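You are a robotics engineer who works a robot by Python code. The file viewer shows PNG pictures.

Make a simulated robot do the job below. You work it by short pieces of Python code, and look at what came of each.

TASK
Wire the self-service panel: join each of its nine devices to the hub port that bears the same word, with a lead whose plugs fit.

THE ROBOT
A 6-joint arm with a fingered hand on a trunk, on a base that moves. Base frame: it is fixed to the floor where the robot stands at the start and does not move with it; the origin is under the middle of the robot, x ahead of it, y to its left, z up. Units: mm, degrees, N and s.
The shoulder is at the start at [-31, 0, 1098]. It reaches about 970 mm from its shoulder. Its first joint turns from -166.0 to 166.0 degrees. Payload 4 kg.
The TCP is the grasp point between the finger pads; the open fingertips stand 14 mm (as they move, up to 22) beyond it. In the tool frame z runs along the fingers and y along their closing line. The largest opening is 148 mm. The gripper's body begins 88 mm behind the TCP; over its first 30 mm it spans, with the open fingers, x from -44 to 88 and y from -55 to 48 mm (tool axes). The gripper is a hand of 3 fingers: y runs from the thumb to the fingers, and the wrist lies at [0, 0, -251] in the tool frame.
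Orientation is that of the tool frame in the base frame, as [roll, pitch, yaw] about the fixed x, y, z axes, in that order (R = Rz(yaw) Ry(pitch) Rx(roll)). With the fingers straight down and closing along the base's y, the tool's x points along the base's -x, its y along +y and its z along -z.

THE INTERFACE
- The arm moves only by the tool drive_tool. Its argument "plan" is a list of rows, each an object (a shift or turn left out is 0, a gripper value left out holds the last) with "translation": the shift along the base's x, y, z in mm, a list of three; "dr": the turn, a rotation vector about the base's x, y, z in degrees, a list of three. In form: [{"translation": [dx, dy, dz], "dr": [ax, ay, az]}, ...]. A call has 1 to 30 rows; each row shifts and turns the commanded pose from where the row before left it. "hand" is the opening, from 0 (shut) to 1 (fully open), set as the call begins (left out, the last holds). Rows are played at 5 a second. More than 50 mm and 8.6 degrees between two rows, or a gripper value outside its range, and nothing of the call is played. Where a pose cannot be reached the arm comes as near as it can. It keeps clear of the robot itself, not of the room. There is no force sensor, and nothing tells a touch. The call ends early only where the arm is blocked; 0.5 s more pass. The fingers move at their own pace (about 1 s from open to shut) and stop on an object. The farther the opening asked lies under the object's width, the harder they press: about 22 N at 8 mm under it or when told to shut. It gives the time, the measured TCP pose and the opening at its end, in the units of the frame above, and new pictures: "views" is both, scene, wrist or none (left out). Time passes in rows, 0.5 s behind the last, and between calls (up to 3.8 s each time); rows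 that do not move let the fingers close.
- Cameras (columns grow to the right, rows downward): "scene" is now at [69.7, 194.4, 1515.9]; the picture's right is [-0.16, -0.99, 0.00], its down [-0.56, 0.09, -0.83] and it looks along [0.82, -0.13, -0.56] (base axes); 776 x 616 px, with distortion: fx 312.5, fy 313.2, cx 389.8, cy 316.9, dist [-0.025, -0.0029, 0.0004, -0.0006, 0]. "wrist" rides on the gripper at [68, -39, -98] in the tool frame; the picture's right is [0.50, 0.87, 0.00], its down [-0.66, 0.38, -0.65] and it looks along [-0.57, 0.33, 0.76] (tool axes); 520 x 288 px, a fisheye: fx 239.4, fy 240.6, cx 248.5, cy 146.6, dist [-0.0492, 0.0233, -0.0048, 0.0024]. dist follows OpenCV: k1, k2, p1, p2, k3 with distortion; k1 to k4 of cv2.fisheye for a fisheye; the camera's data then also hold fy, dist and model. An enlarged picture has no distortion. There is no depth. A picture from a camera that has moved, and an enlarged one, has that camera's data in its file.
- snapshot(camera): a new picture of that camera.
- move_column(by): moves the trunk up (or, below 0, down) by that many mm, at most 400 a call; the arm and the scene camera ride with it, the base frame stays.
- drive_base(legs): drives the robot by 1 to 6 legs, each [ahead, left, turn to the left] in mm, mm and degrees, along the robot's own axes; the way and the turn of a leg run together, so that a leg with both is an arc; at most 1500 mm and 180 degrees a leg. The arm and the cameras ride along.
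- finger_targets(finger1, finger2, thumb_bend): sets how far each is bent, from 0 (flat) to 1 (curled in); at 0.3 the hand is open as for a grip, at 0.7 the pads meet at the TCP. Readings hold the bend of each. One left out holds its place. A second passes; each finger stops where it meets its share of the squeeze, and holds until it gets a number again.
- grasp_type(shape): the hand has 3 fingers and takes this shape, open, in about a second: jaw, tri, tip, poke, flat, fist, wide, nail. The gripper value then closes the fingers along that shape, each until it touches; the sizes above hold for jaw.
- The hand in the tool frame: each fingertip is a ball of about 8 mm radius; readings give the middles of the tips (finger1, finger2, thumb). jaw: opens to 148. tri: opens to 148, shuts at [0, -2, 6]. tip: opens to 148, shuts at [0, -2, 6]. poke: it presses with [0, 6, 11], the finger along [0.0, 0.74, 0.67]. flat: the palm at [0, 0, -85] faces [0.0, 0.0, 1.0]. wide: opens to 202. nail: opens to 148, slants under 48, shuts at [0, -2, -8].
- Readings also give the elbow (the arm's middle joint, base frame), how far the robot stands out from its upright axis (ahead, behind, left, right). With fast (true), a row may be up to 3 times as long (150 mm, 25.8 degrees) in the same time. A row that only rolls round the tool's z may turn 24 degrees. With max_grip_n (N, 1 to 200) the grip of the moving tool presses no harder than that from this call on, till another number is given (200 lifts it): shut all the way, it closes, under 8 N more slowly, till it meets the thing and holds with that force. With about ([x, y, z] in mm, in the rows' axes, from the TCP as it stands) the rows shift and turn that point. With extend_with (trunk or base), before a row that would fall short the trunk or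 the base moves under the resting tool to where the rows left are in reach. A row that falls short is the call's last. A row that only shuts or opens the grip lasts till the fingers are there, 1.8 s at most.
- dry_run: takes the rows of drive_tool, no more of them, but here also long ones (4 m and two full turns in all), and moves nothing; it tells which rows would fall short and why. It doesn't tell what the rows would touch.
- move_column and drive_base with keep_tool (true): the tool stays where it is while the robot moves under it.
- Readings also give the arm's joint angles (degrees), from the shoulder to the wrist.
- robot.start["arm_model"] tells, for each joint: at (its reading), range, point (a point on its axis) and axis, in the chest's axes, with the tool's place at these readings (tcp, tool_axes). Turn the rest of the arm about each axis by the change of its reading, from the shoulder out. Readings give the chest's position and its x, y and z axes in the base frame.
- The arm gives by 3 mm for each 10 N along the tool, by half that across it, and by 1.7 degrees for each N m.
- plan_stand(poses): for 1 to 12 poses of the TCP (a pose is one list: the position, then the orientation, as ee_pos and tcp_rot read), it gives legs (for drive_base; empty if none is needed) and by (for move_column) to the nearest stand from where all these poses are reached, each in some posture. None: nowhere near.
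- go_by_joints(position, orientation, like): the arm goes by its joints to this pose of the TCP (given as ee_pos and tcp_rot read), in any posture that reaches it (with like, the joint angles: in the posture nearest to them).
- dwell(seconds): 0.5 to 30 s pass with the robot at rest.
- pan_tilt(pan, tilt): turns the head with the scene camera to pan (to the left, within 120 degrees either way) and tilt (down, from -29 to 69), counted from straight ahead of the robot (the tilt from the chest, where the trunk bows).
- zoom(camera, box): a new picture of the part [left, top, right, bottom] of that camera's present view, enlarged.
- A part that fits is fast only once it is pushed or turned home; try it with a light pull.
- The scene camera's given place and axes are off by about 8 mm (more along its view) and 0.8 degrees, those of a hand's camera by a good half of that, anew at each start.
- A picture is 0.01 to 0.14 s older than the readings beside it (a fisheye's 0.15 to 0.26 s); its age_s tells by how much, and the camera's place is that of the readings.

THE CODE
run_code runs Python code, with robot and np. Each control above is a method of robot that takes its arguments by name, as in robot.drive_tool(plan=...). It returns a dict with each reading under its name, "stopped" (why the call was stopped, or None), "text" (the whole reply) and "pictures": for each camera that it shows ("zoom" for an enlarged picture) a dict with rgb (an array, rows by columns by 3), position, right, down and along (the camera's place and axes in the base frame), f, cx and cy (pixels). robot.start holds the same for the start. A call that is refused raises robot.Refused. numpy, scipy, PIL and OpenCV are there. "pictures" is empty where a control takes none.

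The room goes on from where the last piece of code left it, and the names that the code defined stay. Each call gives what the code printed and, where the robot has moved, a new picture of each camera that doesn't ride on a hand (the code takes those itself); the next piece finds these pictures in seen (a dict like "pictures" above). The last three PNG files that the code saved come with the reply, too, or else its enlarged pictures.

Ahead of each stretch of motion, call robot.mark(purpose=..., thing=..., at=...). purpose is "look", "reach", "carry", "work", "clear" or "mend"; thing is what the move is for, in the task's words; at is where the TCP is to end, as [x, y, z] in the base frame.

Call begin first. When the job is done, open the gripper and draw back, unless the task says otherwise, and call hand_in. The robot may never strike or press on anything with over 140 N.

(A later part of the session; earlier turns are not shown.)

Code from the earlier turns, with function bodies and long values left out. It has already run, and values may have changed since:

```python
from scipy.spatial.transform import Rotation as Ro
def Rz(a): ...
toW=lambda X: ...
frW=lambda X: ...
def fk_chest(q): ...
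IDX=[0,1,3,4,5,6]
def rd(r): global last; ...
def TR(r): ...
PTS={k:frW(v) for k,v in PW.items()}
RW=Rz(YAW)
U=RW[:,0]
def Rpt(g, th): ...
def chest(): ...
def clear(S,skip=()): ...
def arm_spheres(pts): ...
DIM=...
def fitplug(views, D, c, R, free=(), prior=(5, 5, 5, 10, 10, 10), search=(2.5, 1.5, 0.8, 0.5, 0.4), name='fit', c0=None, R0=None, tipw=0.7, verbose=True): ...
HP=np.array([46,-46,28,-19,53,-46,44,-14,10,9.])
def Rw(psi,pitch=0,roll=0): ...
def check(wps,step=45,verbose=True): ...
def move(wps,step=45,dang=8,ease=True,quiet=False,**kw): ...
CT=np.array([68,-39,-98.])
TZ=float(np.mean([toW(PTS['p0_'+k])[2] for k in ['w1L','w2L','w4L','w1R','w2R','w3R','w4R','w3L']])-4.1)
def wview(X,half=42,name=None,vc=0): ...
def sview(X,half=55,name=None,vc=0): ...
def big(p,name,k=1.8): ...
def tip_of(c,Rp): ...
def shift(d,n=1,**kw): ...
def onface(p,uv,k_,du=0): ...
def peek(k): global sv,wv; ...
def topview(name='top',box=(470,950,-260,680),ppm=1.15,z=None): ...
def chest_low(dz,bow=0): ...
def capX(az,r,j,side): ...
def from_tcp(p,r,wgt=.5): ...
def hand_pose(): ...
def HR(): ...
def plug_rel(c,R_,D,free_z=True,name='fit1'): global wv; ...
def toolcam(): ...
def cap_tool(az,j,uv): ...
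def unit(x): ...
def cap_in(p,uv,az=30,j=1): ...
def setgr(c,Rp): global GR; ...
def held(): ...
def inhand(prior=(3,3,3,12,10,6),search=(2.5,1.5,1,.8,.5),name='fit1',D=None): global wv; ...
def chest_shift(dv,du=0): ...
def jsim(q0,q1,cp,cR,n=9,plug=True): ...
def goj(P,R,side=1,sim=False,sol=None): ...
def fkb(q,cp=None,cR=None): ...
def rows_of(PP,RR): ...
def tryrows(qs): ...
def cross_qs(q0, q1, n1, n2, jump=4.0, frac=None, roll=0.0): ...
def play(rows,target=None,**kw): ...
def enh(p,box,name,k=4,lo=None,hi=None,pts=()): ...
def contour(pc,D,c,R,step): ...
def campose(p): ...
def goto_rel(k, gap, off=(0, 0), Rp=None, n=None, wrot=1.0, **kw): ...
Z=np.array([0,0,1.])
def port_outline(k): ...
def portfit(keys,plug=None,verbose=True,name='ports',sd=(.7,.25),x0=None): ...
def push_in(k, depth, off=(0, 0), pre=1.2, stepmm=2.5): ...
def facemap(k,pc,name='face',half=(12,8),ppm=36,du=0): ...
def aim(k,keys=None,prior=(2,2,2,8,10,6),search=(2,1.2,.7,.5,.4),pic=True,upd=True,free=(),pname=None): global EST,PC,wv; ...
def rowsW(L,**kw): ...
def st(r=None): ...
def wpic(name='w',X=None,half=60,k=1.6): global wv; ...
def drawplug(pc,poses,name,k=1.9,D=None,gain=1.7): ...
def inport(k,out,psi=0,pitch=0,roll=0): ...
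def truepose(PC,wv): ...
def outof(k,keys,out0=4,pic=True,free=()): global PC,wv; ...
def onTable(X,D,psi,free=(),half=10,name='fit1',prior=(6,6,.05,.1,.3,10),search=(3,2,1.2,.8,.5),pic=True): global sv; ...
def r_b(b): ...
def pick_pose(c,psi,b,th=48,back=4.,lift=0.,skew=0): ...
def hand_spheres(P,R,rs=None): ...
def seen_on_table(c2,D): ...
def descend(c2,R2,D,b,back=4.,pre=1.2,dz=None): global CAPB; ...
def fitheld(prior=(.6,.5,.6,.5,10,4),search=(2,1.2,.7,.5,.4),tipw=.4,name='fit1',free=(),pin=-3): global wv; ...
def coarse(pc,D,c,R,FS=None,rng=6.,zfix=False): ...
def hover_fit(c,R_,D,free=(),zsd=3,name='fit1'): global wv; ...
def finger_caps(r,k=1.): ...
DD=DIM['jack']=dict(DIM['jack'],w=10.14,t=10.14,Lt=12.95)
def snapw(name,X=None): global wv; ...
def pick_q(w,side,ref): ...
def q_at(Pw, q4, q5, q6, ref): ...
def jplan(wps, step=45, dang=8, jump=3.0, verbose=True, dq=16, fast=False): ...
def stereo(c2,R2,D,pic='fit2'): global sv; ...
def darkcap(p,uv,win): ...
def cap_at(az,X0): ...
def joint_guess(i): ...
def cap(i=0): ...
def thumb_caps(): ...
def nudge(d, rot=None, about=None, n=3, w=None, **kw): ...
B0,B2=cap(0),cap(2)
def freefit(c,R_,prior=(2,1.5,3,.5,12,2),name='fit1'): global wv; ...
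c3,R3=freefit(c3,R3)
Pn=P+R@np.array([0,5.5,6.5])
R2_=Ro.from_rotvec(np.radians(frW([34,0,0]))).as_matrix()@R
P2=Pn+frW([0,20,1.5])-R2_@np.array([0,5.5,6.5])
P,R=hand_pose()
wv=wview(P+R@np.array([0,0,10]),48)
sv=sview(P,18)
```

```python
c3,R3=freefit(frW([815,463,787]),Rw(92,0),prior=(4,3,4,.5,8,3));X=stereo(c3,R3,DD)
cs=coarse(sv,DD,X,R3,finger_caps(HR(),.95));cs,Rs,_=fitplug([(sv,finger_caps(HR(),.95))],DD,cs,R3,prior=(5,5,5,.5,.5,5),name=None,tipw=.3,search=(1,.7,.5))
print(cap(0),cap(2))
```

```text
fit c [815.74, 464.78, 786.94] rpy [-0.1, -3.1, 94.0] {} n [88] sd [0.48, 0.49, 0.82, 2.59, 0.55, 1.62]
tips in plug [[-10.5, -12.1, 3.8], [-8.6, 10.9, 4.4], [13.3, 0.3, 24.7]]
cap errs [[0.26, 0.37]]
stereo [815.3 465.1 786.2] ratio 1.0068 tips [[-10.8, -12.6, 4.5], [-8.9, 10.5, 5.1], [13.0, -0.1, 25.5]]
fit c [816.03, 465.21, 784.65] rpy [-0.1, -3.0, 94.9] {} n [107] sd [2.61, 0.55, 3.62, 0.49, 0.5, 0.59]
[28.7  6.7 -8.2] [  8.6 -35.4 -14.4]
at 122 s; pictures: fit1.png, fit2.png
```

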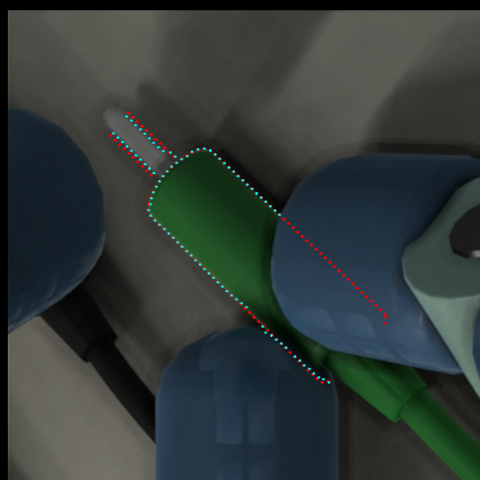

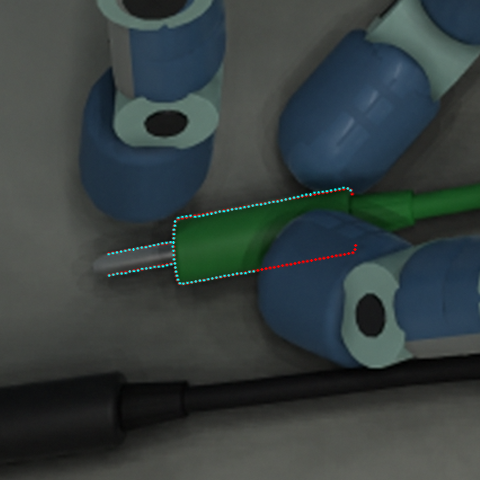

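```python
robot.mark(purpose='mend',thing='green jack lead, left plug',at=pick_pose(X,94.3,.655,th=6.5,back=10.5)[0].tolist())
r=rd(robot.finger_targets(finger1=0.655,finger2=0.655,thumb_bend=0.61));RS=(17,17,25)
c3,R3=hover_fit(frW([815.5,465,786]),Rw(94),DD,name=None)
psi=np.degrees(np.arctan2(toW(R3[:,0])[1],toW(R3[:,0])[0]));ct=c3.copy()
hov=pick_pose(ct,psi,.655,th=6.5,lift=9,back=10.5);P0,R0=TR(last)
mid=pick_pose(ct,psi,.655,th=28,lift=10,back=10.5)
check([mid,hov]);r=move([mid,hov])
c2,R2=hover_fit(c3,R3,DD);X=stereo(c2,R2,DD,pic=None)
```

```text
fit c [817.31, 464.66, 787.44] rpy [0.0, 0.0, 92.7] {} n [95] sd [0.35, 0.4, 0.63, 0.49, 0.5, 0.41]
tips in plug [[-12.1, -12.5, 2.5], [-12.4, 17.5, 1.4]] seen - expected [1.8, -0.3, 1.4]
rows 6 ikerr 0.0 clear {'hub': 4.1, 'low': 14.1, 'up': 29.3, 'wall': 28.3, 'table': 0.5} qend [-28.  64.  46.   2.  60. 115.] max dq [ 2.  2.  6. 12.  5. 12.] min|q5| 46
t 124.5 at [818.9 462.8 803.7] err [ 1.5  0.8 -0.6] [-0.02, 0.5, 0.0] q [-28.  64.  45.   2.  61. 115.] bend [0.65, 0.65, 0.61]
fit c [817.73, 466.31, 786.72] rpy [0.0, 0.1, 92.0] {} n [75] sd [0.38, 0.11, 0.59, 0.49, 0.5, 0.42]
tips in plug [[-11.1, -15.1, 10.2], [-12.3, 14.9, 10.7]] seen - expected [0.4, 1.7, -0.7]
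cap errs [[1.78, 0.86]]
stereo [817.1 466.3 785.8] ratio 1.0084 tips [[-11.1, -15.7, 11.1], [-12.3, 14.3, 11.6], [21.7, -0.9, 15.6]]
at 124 s; pictures: scene, fit1.png
```

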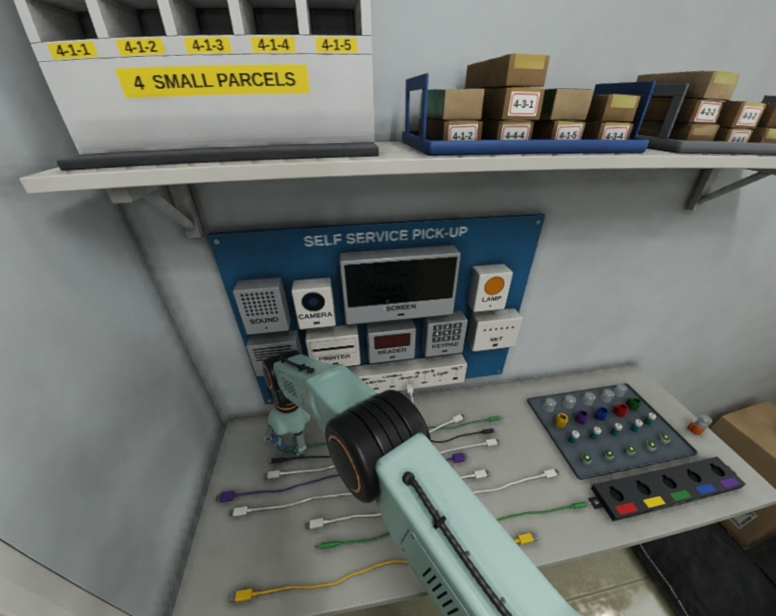

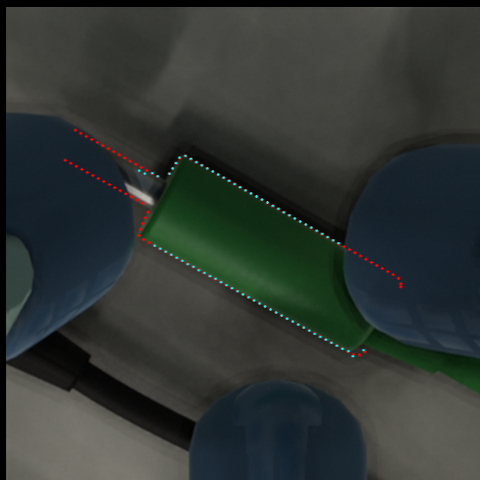

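```python
B0,B2=cap(0),cap(2)
nudge([-.5,2.0,-8.6],w=[4,3,1.6])
print('cap shifts',(cap(0)-B0).round(2),(cap(2)-B2).round(2))
c3,R3=freefit(frW([817.3,466.3,789.5]),Rw(92,13),prior=(2,1.5,3,.5,12,1));big(wv,'w',1.5);sv=sview(c3+Z*8,18);big(sv,'s',1.1)
```

```text
t 125.5 got [-1.3, 2.9, -8.3] asked [-0.5, 2.0, -8.6] None [0.65, 0.65, 0.61]
cap shifts [-0.1 -0.   0.1] [ 0.   0.5 -0.6]
fit c [817.28, 466.81, 788.88] rpy [0.0, 8.0, 92.3] {} n [79] sd [0.36, 0.13, 0.52, 1.28, 0.58, 0.87]
tips in plug [[-8.1, -14.1, -0.9], [-9.8, 15.7, -1.1], [22.2, 0.7, 7.9]]
at 126 s; pictures: scene, fit1.png, w.png, s.png
```

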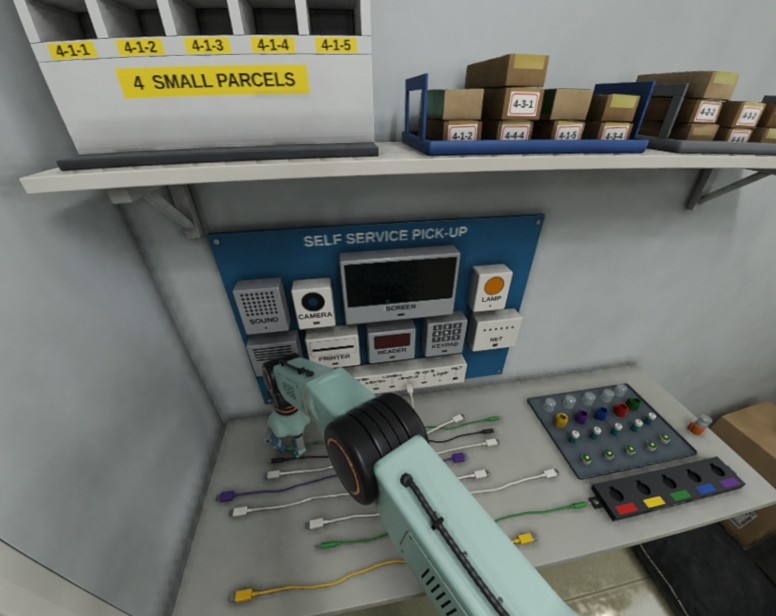

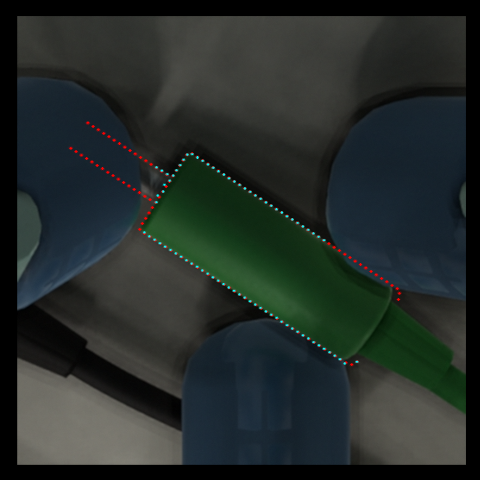

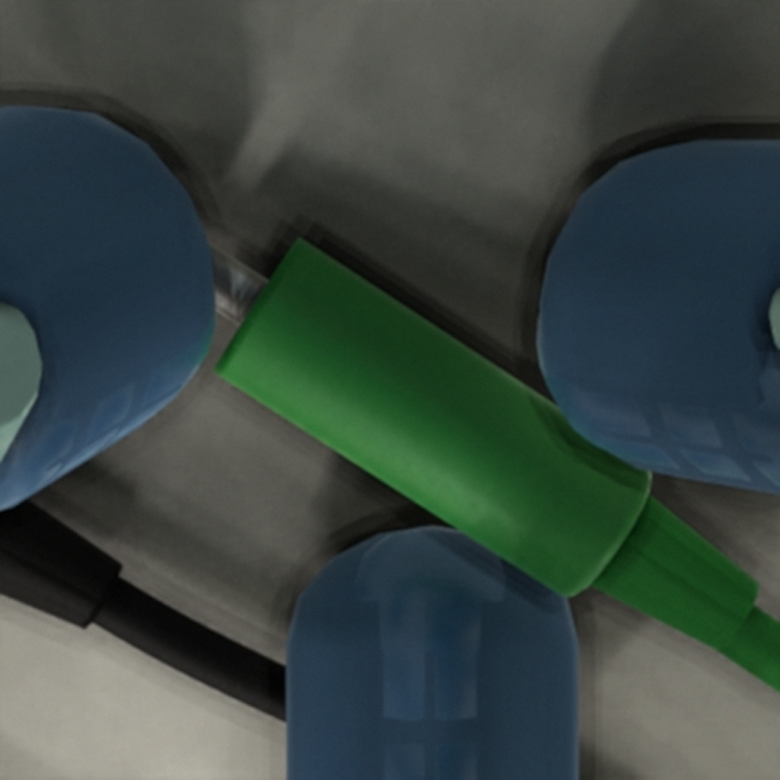

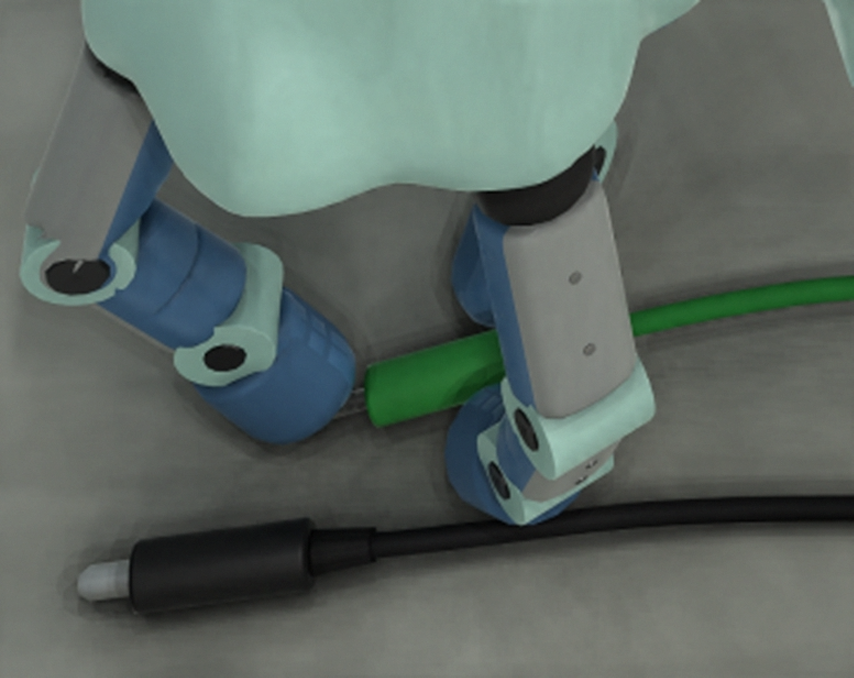

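```python
nudge([0,0,4.5],n=1)
r=rd(robot.finger_targets(finger1=0.663,finger2=0.663,thumb_bend=0.545));st()
c2,R2=hover_fit(frW([817.3,466.5,786.5]),Rw(92),DD,name=None);X=stereo(c2,R2,DD,pic=None)
```

```text
t 126.5 got [-1.0, -1.5, 2.9] asked [0.0, 0.0, 4.5] None [0.65, 0.65, 0.61]
127.4 [816.1 464.3 798.9] [[12.5, 7.9, 5.5], [-12.8, 7.7, 5.7], [-0.6, -37.5, 5.6]] [0.66, 0.66, 0.55] 31.7 None
fit c [817.08, 464.46, 786.54] rpy [-0.0, 0.0, 91.5] {} n [98] sd [0.43, 0.1, 0.64, 0.49, 0.5, 0.46]
tips in plug [[-7.1, -11.3, 5.9], [-7.4, 14.0, 5.9]] seen - expected [-0.2, -2.0, 0.0]
cap errs [[0.57, 0.02]]
stereo [816.4 464.1 785.3] ratio 1.011 tips [[-6.7, -12.0, 7.1], [-7.0, 13.3, 7.1], [38.2, 2.0, 12.3]]
at 127 s; pictures: scene, 1183_zoom.png, 1188_zoom.png, 1190_zoom.png
```

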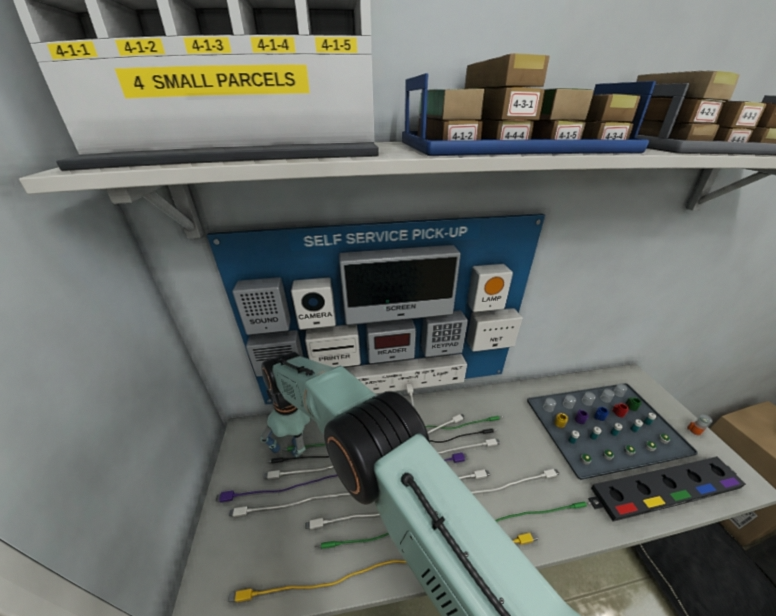

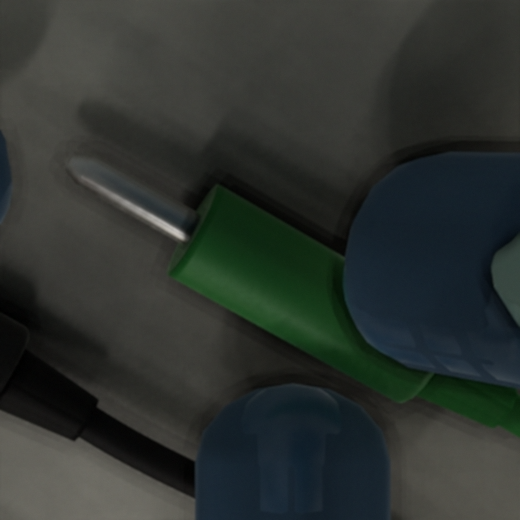

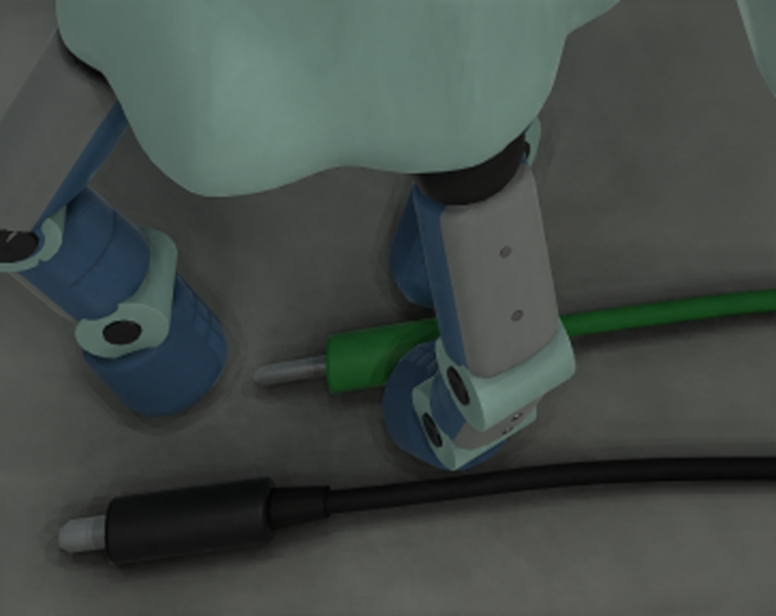

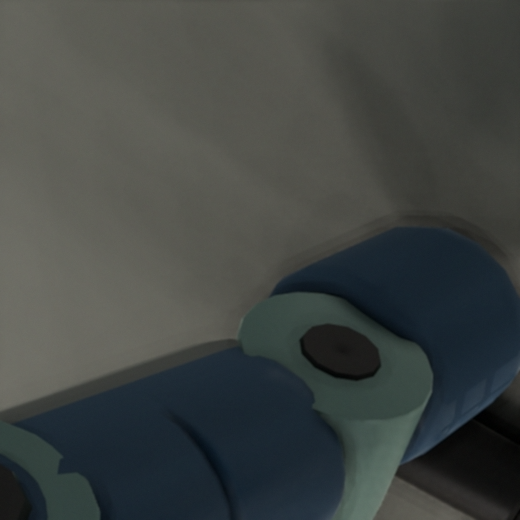

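```python
def glide(steps,about,**kw):
    # steps: list of (wall shift, wall rotation vector, rows) about a tool point, in one call
    P,R=hand_pose();PP=[P];RR=[R];ab=np.array(about,float)
    for d,rot,n in steps:
        for i in range(n):
            Rn=Ro.from_rotvec(np.radians(frW(np.array(rot,float))/n)).as_matrix()@RR[-1];PP.append(PP[-1]+RR[-1]@ab+frW(np.array(d,float))/n-Rn@ab);RR.append(Rn)
    r=rd(robot.drive_tool(plan=rows_of(PP,RR),**kw));print('t',r['time_s'],'got',toW(hand_pose()[0]-P).round(1).tolist(),'asked',toW(PP[-1]-P).round(1).tolist(),r['stopped'],r['bend']);return r
B0,B2=cap(0),cap(2)
glide([([1.4,-14.5,0],[0,0,-1],2),([0,0,-4.4],[-1.9,0,0],2)],[0,7.8,5.7])
print('cap shifts',(cap(0)-B0).round(2),(cap(2)-B2).round(2))
c3,R3=freefit(frW([817.,464.5,789]),Rw(91.5,10),prior=(2,1.5,3,.5,12,1));big(wv,'w',1.5);sv=sview(c3+Z*8,18);big(sv,'s',1.1)
```

```text
t 128.7 got [2.1, -15.0, -3.3] asked [1.5, -14.3, -4.6] None [0.66, 0.66, 0.54]
cap shifts [-0.1 -0.1 -0.1] [-0.  -0.7 -0.7]
fit c [817.03, 463.51, 789.78] rpy [0.0, 6.9, 91.6] {} n [100] sd [0.31, 0.09, 0.45, 1.17, 0.56, 0.8]
tips in plug [[-21.9, -13.6, -3.1], [-21.8, 12.2, -2.7], [22.5, -0.8, 5.9]]
at 130 s; pictures: scene, fit1.png, w.png, s.png
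```

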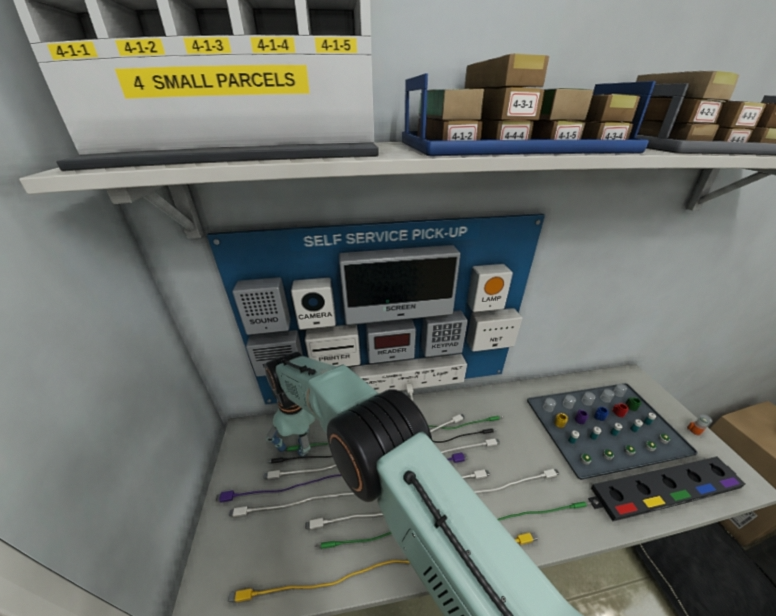

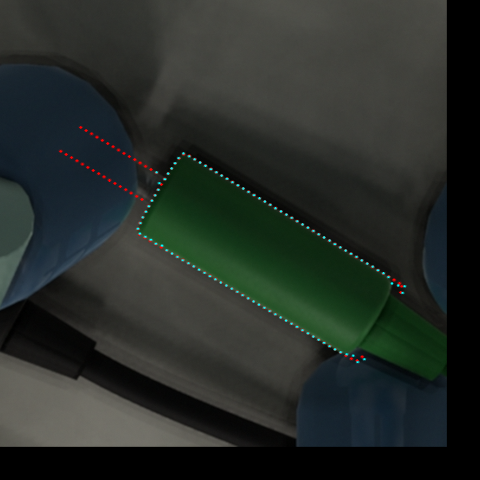

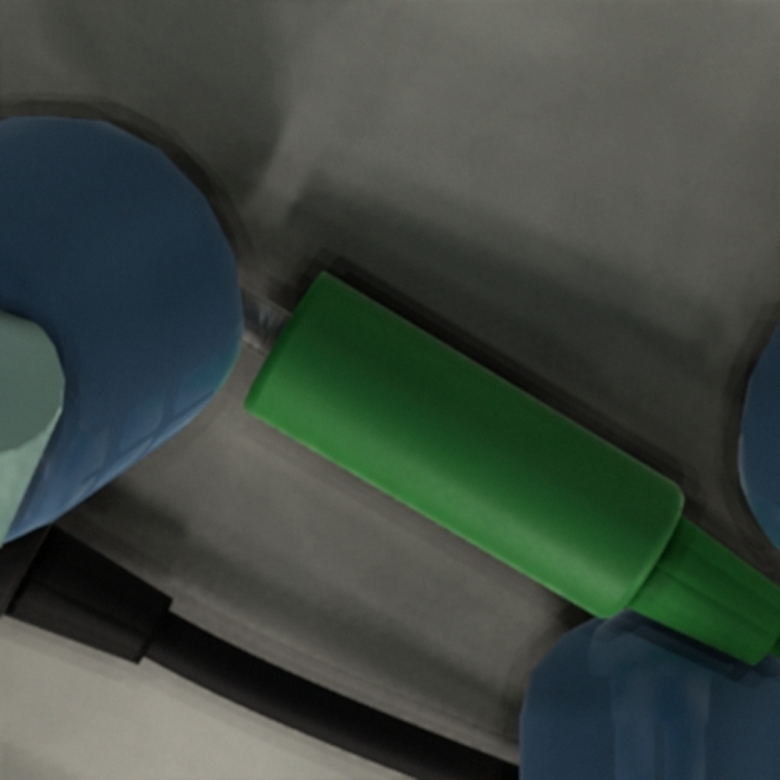

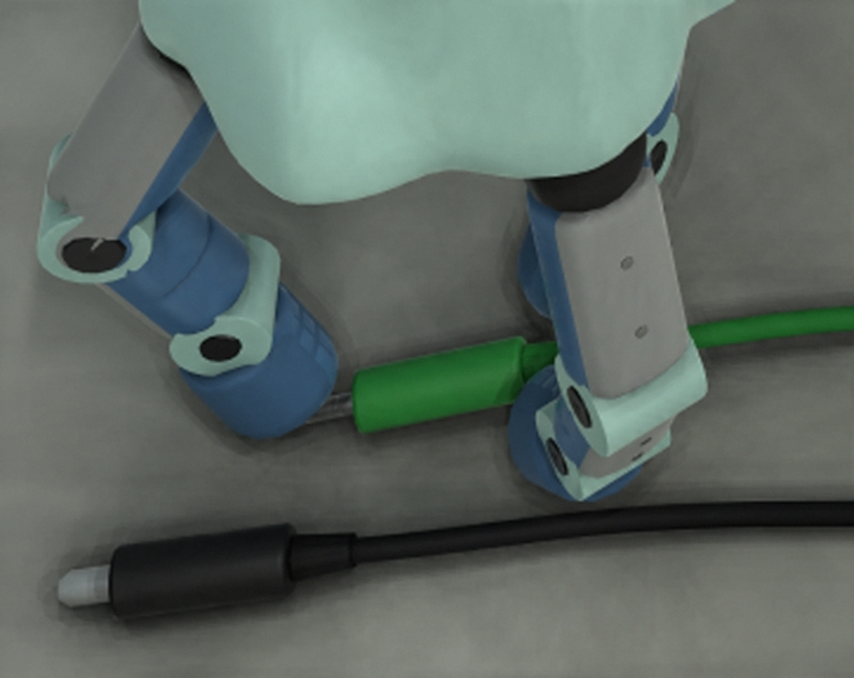

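```python
r=rd(robot.finger_targets(finger1=0.70,finger2=0.70));st()
c3,R3=freefit(c3,R3,prior=(2,1.5,3,.5,12,1));big(wv,'w',1.5);sv=sview(c3+Z*8,18);big(sv,'s',1.1)
```

```text
130.8 [817.2 449.2 797.7] [[11.3, 5.2, 8.3], [-7.2, 4.7, 6.4], [-0.3, -36.6, 6.5]] [0.67, 0.7, 0.54] 28.3 None
fit c [820.45, 464.56, 787.14] rpy [-0.1, 6.5, 91.1] {} n [99] sd [0.3, 0.11, 0.48, 1.34, 0.56, 0.85]
tips in plug [[-18.7, -8.2, -1.2], [-18.7, 10.3, 0.9], [21.8, 3.6, 8.8]]
at 131 s; pictures: scene, fit1.png, w.png, s.png
```

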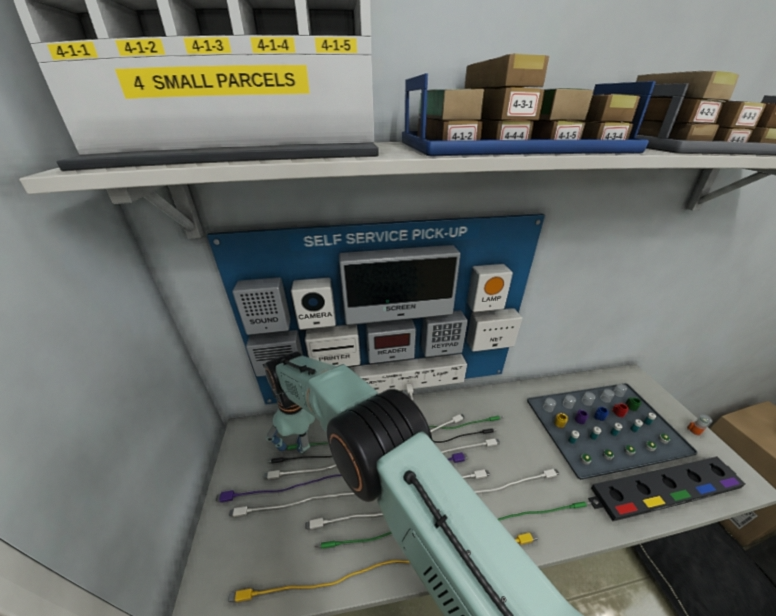

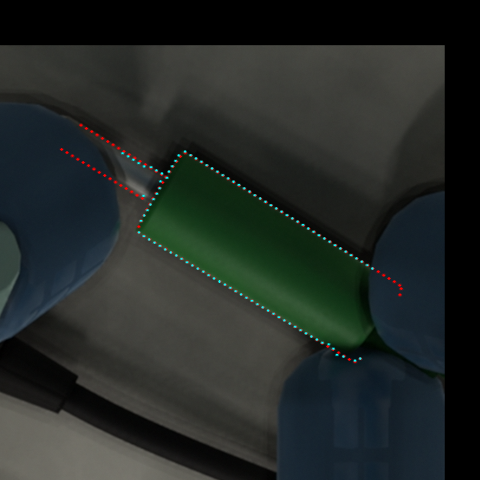

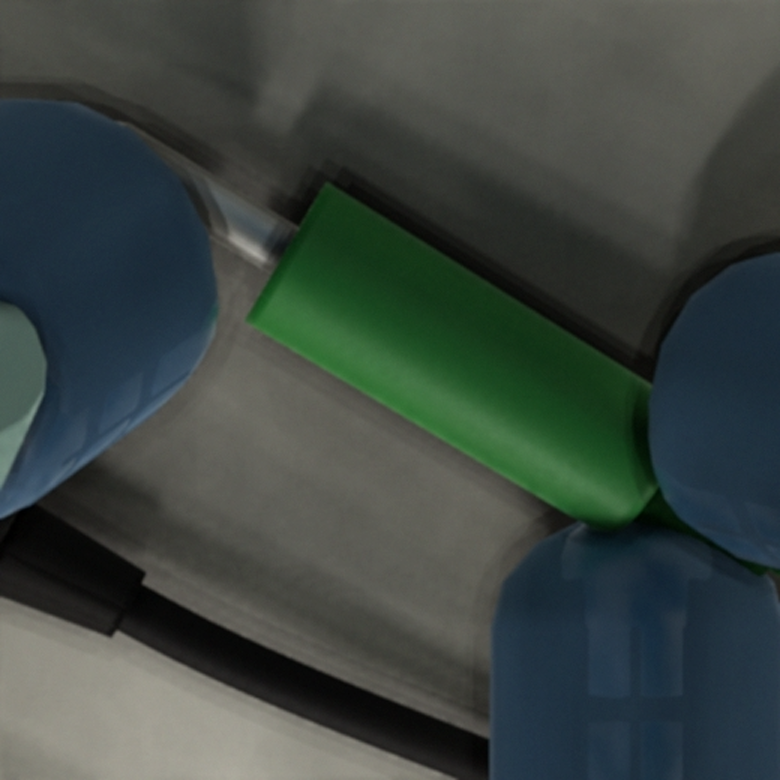

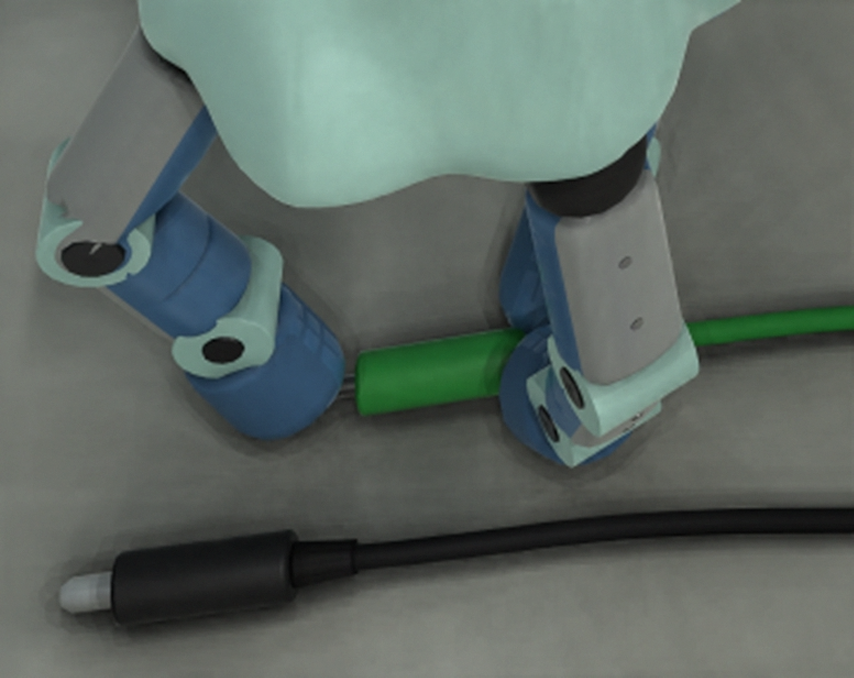

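```python
def nail_pose(c,psi,r=20.,th=21,back=8.,h=10.):
    R=RW@Rz(psi)@Rpt(-90,th);cw=toW(c);Pw=np.r_[(cw-Rz(psi)[:,0]*back)[:2],TZ+h]
    return frW(Pw)-R@np.array([0,r/2,-8.]),R
_fc=finger_caps
def finger_caps(r,k=1.):
    if r['shape']!='nail': return _fc(r,k)
    P,R=TR(r);S=[]
    for az,tp in zip((30,150,-90),r['fingertips']):
        e=np.array([np.cos(np.radians(az)),np.sin(np.radians(az)),0]);rr=np.array(tp)@e
        J=[np.array(tp)+e*1.0,e*(rr+20.5)+Z*-15.3,e*(61.5+(rr-25.5)*.6)+Z*-43,e*36+Z*-88]
        for a,b,ra,rb in [(J[0],J[1],10.3,11.5),(J[1],J[2],11.5,12),(J[2],J[3],12,12)]:
            for s in np.linspace(0,1,7): S.append([*(R@(a+(b-a)*s)+P),(ra+(rb-ra)*s)*k])
    return np.array(S)
_jg=joint_guess
def joint_guess(i):
    if last['shape']!='nail': return _jg(i)
    az=(30,150,-90)[i];e=np.array([np.cos(np.radians(az)),np.sin(np.radians(az)),0]);n=np.array([-e[1],e[0],0])
    return e*(np.array(last['fingertips'][i])@e+20.5)+Z*-15.3+n*np.sign(CT@n)*HP[9]
P0,R0=TR(last);hov=nail_pose(frW([819,464,786]),91.3,h=22,back=9.5)
r=move([(P0+Z*9,R0),(hov[0]+Z*9,hov[1]),hov],step=12,dang=5,hand=0.17);st()
c2,R2=hover_fit(frW([819,464,786.5]),Rw(91),DD);X=stereo(c2,R2,DD,pic=None);big(sv,'s',1.1)
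```

```text
t 132.6 at [820.  468.  794.9] err [ 1.1  1.3 -2.1] [-0.5, -0.11, -0.03] q [-24.  61.  56.  20.  49. 100.] bend [0.67, 0.67, 0.56]
132.6 [820.  468.  794.9] [[20.0, 11.4, -8.2], [-19.9, 10.7, -9.6], [-0.5, -20.3, -8.0]] [0.67, 0.67, 0.56] 27.5 None
fit c [822.68, 461.72, 784.62] rpy [-0.0, -0.0, 93.6] {} n [71] sd [1.38, 0.29, 2.12, 0.49, 0.5, 0.67]
tips in plug [[-8.4, -17.0, 13.5], [-6.6, 22.9, 15.1]] seen - expected [3.7, -2.3, -1.9]
cap errs [[0.43, 0.18]]
stereo [820.9 461.3 781.5] ratio 1.0279 tips [[-8.1, -18.8, 16.6], [-6.3, 21.0, 18.2], [22.5, 0.5, 27.5]]
at 133 s; pictures: scene, fit1.png, s.png
```

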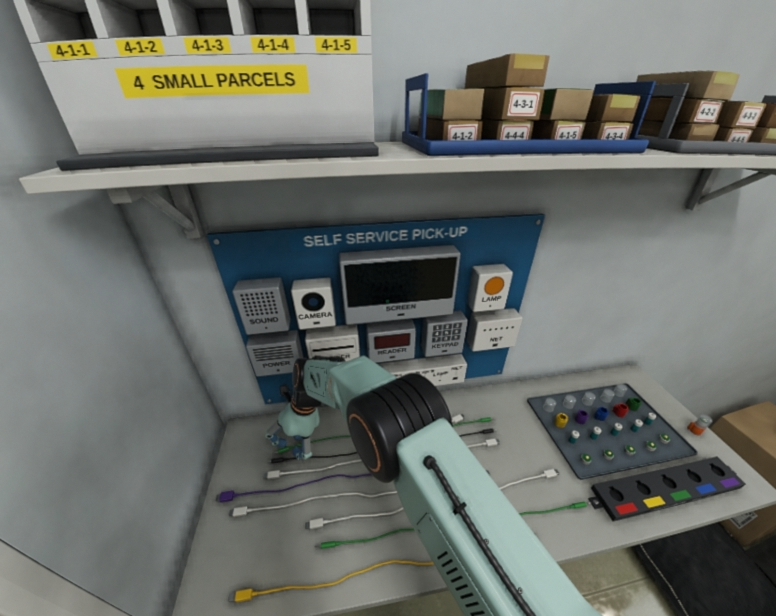

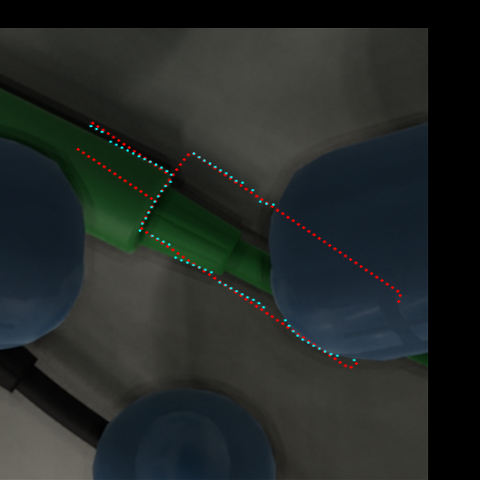

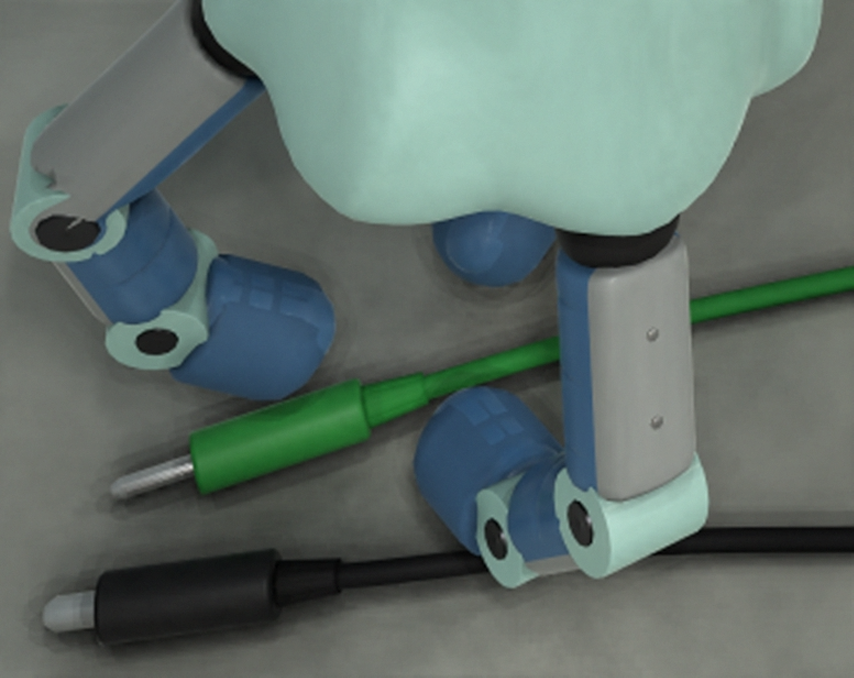

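```python
sv=sview(frW([803,490,784]),16);FS=finger_caps(HR(),.95)
def tabfit(guess,psi,D,rng=8,name='fit1',FS=None,half=12):
    global sv
    X=frW([guess[0],guess[1],TZ+D['t']/2]);sv=sview(X,half);X=coarse(sv,D,X,Rw(psi),FS,rng=rng,zfix=True)
    c,R_,_=fitplug([(sv,FS)],D,X,Rw(psi),prior=(6,6,.05,.1,.3,10),search=(1.5,1,.8,.5),name=name,tipw=.4)
    return c,R_,float(np.degrees(np.arctan2(toW(R_[:,0])[1],toW(R_[:,0])[0])))
cg,Rg,pg=tabfit((816,488),102,DD,FS=FS)
cb,Rb,pb=tabfit((788,499),89,DIM['dc'],name='fit2')
topview(box=(700,900,250,600),ppm=2.6)
```

```text
fit c [816.66, 487.88, 783.99] rpy [0.0, -0.0, 102.2] {} n [135] sd [0.06, 0.08, 0.05, 0.3, 0.1, 0.39]
fit c [788.42, 499.13, 784.72] rpy [-0.0, 0.0, 88.5] {} n [122] sd [0.06, 0.08, 0.05, 0.29, 0.11, 0.41]
at 133 s; pictures: fit1.png, fit2.png, top.png
```

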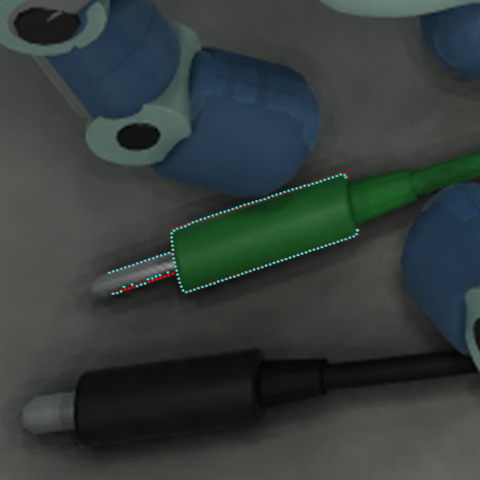

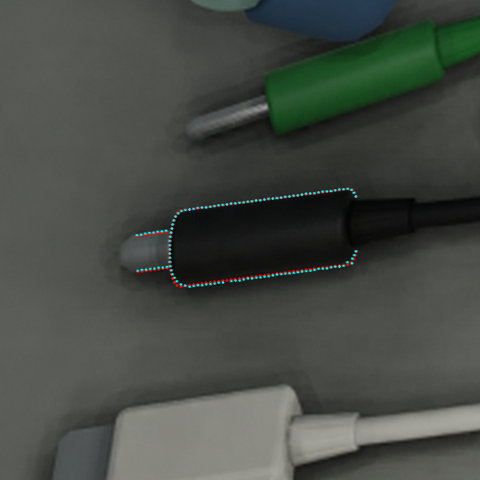

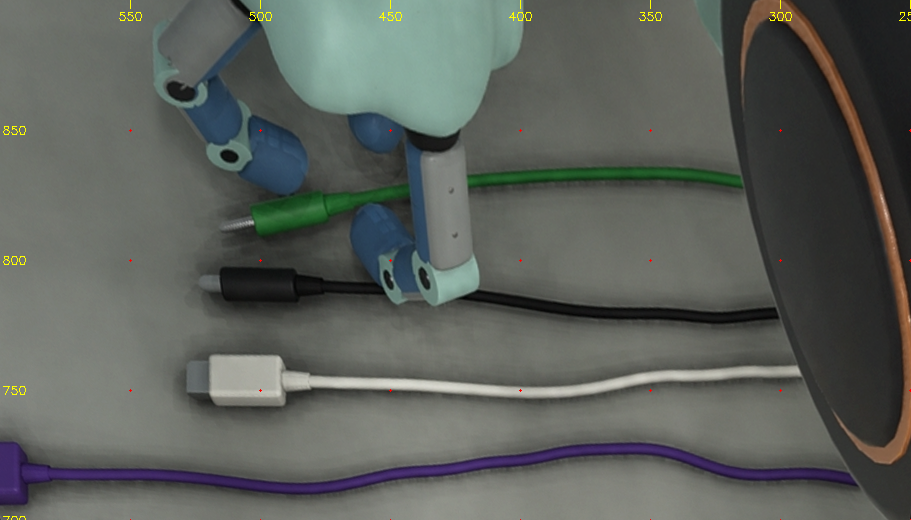

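```python
RS=(20,20,20)
for ps in (98,100,102):
    P,R=nail_pose(cg,ps,r=22,th=19,back=7);q=pick_q((P,R),1,np.array(last['joint angles']));cp,cR=chest();print(ps,{k:v for k,v in clear(np.r_[hand_spheres(P,R),arm_spheres(fk_chest(q)[2]@cR.T+cp)]).items() if v<30},np.round(q[IDX]))
hov=nail_pose(cg+U*1,100,r=22,th=19,back=7,h=21)
r=move([hov],step=14);st()
c2,R2=hover_fit(cg+Z*1.5,Rg,DD);X=stereo(c2,R2,DD,pic=None);big(sv,'s',1.1)
```

```text
98 {'low': 9.3, 'table': -9.5} [-26.  66.  46.  17.  55.  99.]
100 {'low': 6.7, 'table': -9.5} [-26.  67.  44.  17.  56.  97.]
102 {'low': 4.1, 'table': -9.5} [-26.  68.  43.  17.  58.  96.]
t 133.7 at [816.9 492.9 795.6] err [ 0.3 -0.9 -0.3] [0.13, -0.18, -0.23] q [-26.  66.  45.  17.  56.  98.] bend [0.69, 0.68, 0.57]
133.7 [816.9 492.9 795.6] [[17.6, 10.2, -7.7], [-17.8, 10.4, -7.7], [0.3, -21.0, -8.4]] [0.69, 0.68, 0.57] 26.2 None
fit c [815.87, 488.71, 786.46] rpy [-0.0, -0.0, 102.6] {} n [105] sd [0.41, 0.08, 0.6, 0.49, 0.5, 0.42]
tips in plug [[-8.6, -18.1, 13.2], [-7.1, 17.2, 13.0]] seen - expected [-0.8, 0.8, 1.0]
cap errs [[0.51, -0.38]]
stereo [815.3 488.2 785.3] ratio 1.0101 tips [[-8.3, -18.8, 14.3], [-6.7, 16.6, 14.1], [21.8, -2.9, 25.1]]
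at 134 s; pictures: scene, fit1.png, s.png
```

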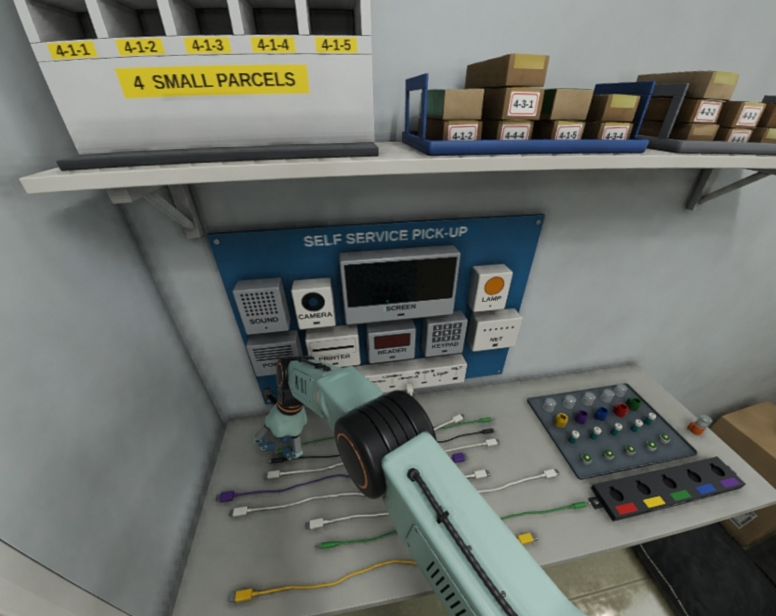

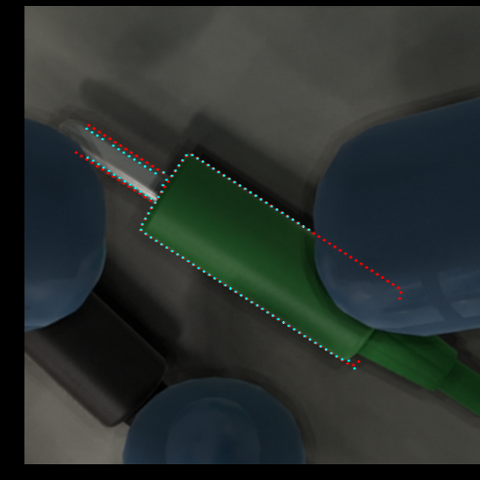

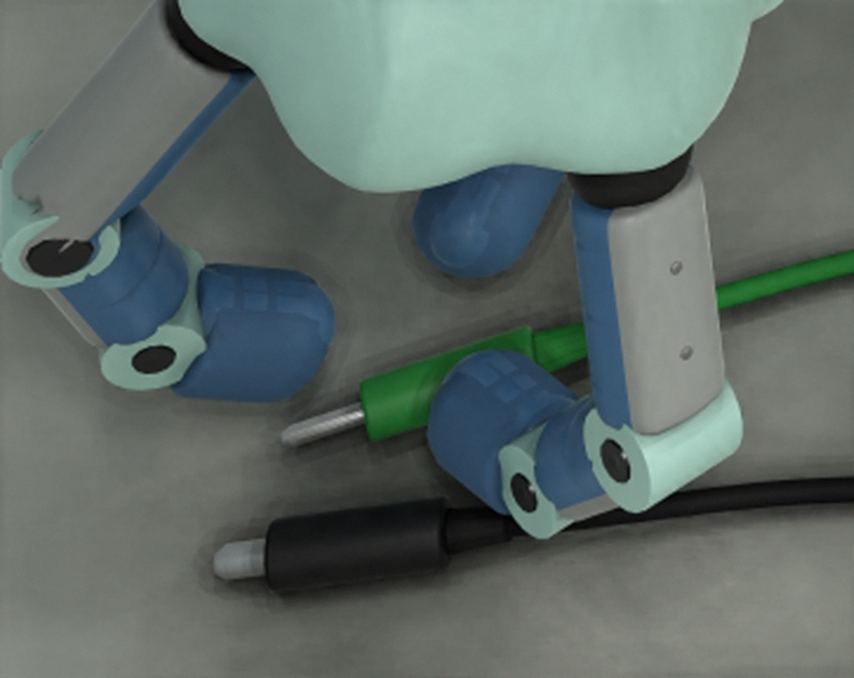

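```python
B0,B2=cap(0),cap(2);F0=np.array(last['fingertips'])
glide([([-.4,-.8,-6],[0,0,1.8],2),([0,0,-3.8],[0,0,0],2)],[0,10,-8]);st()
print('cap shifts',(cap(0)-B0).round(2),(cap(2)-B2).round(2))
c2,R2=hover_fit(c2,R2,DD);X=stereo(c2,R2,DD,pic=None);big(sv,'s',1.1)
```

```text
t 134.8 got [1.0, -1.1, -8.0] asked [-0.8, -0.9, -9.8] None [0.69, 0.68, 0.57]
134.8 [817.6 491.7 788.4] [[17.6, 10.2, -7.7], [-17.8, 10.4, -7.7], [0.3, -21.0, -8.4]] [0.69, 0.68, 0.57] 26.2 None
cap shifts [-0. -0.  0.] [ 0. -0.  0.]
fit c [817.03, 488.4, 787.55] rpy [-0.0, -0.0, 102.7] {} n [87] sd [0.35, 0.09, 0.49, 0.49, 0.5, 0.43]
tips in plug [[-8.8, -18.2, 4.1], [-8.4, 17.2, 3.9]] seen - expected [1.2, -0.3, 1.1]
cap errs [[0.48, 1.57]]
stereo [816.5 488.  786.7] ratio 1.0087 tips [[-8.5, -18.8, 5.0], [-8.1, 16.6, 4.8], [21.0, -1.9, 15.8]]
at 135 s; pictures: scene, fit1.png, s.png
```

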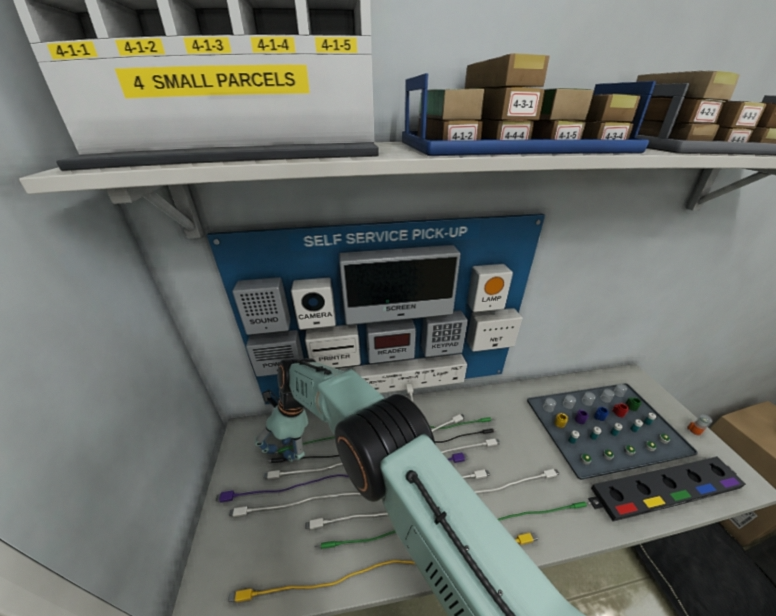

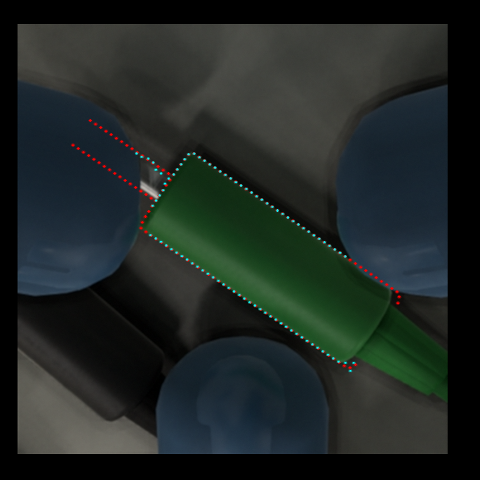

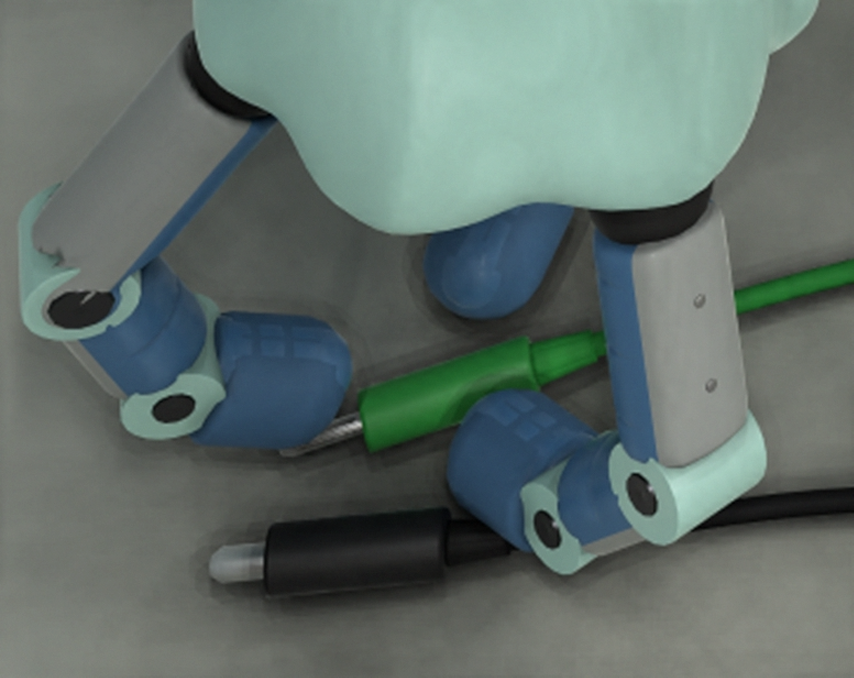

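```python
nudge([-.5,0,-2.4],n=1);st();print('cap shifts',(cap(0)-B0).round(2),(cap(2)-B2).round(2))
c2,R2=hover_fit(c2,R2,DD,name=None)
```

```text
t 135.5 got [-2.2, -0.4, -3.1] asked [-0.5, -0.0, -2.4] None [0.69, 0.69, 0.57]
135.5 [814.6 492.3 785.4] [[17.6, 10.2, -7.7], [-17.8, 10.4, -7.7], [0.3, -21.0, -8.4]] [0.69, 0.69, 0.57] 26.2 None
cap shifts [0. 0. 0.] [ 0. -0. -0.]
fit c [815.82, 488.07, 786.6] rpy [-0.0, 0.0, 102.6] {} n [86] sd [0.35, 0.1, 0.48, 0.49, 0.5, 0.44]
tips in plug [[-8.6, -17.2, 1.9], [-8.2, 18.2, 1.8]] seen - expected [-1.2, -0.3, -1.0]
at 136 s; pictures: scene, 1278_zoom.png, 1280_zoom.png, 1282_zoom.png
```

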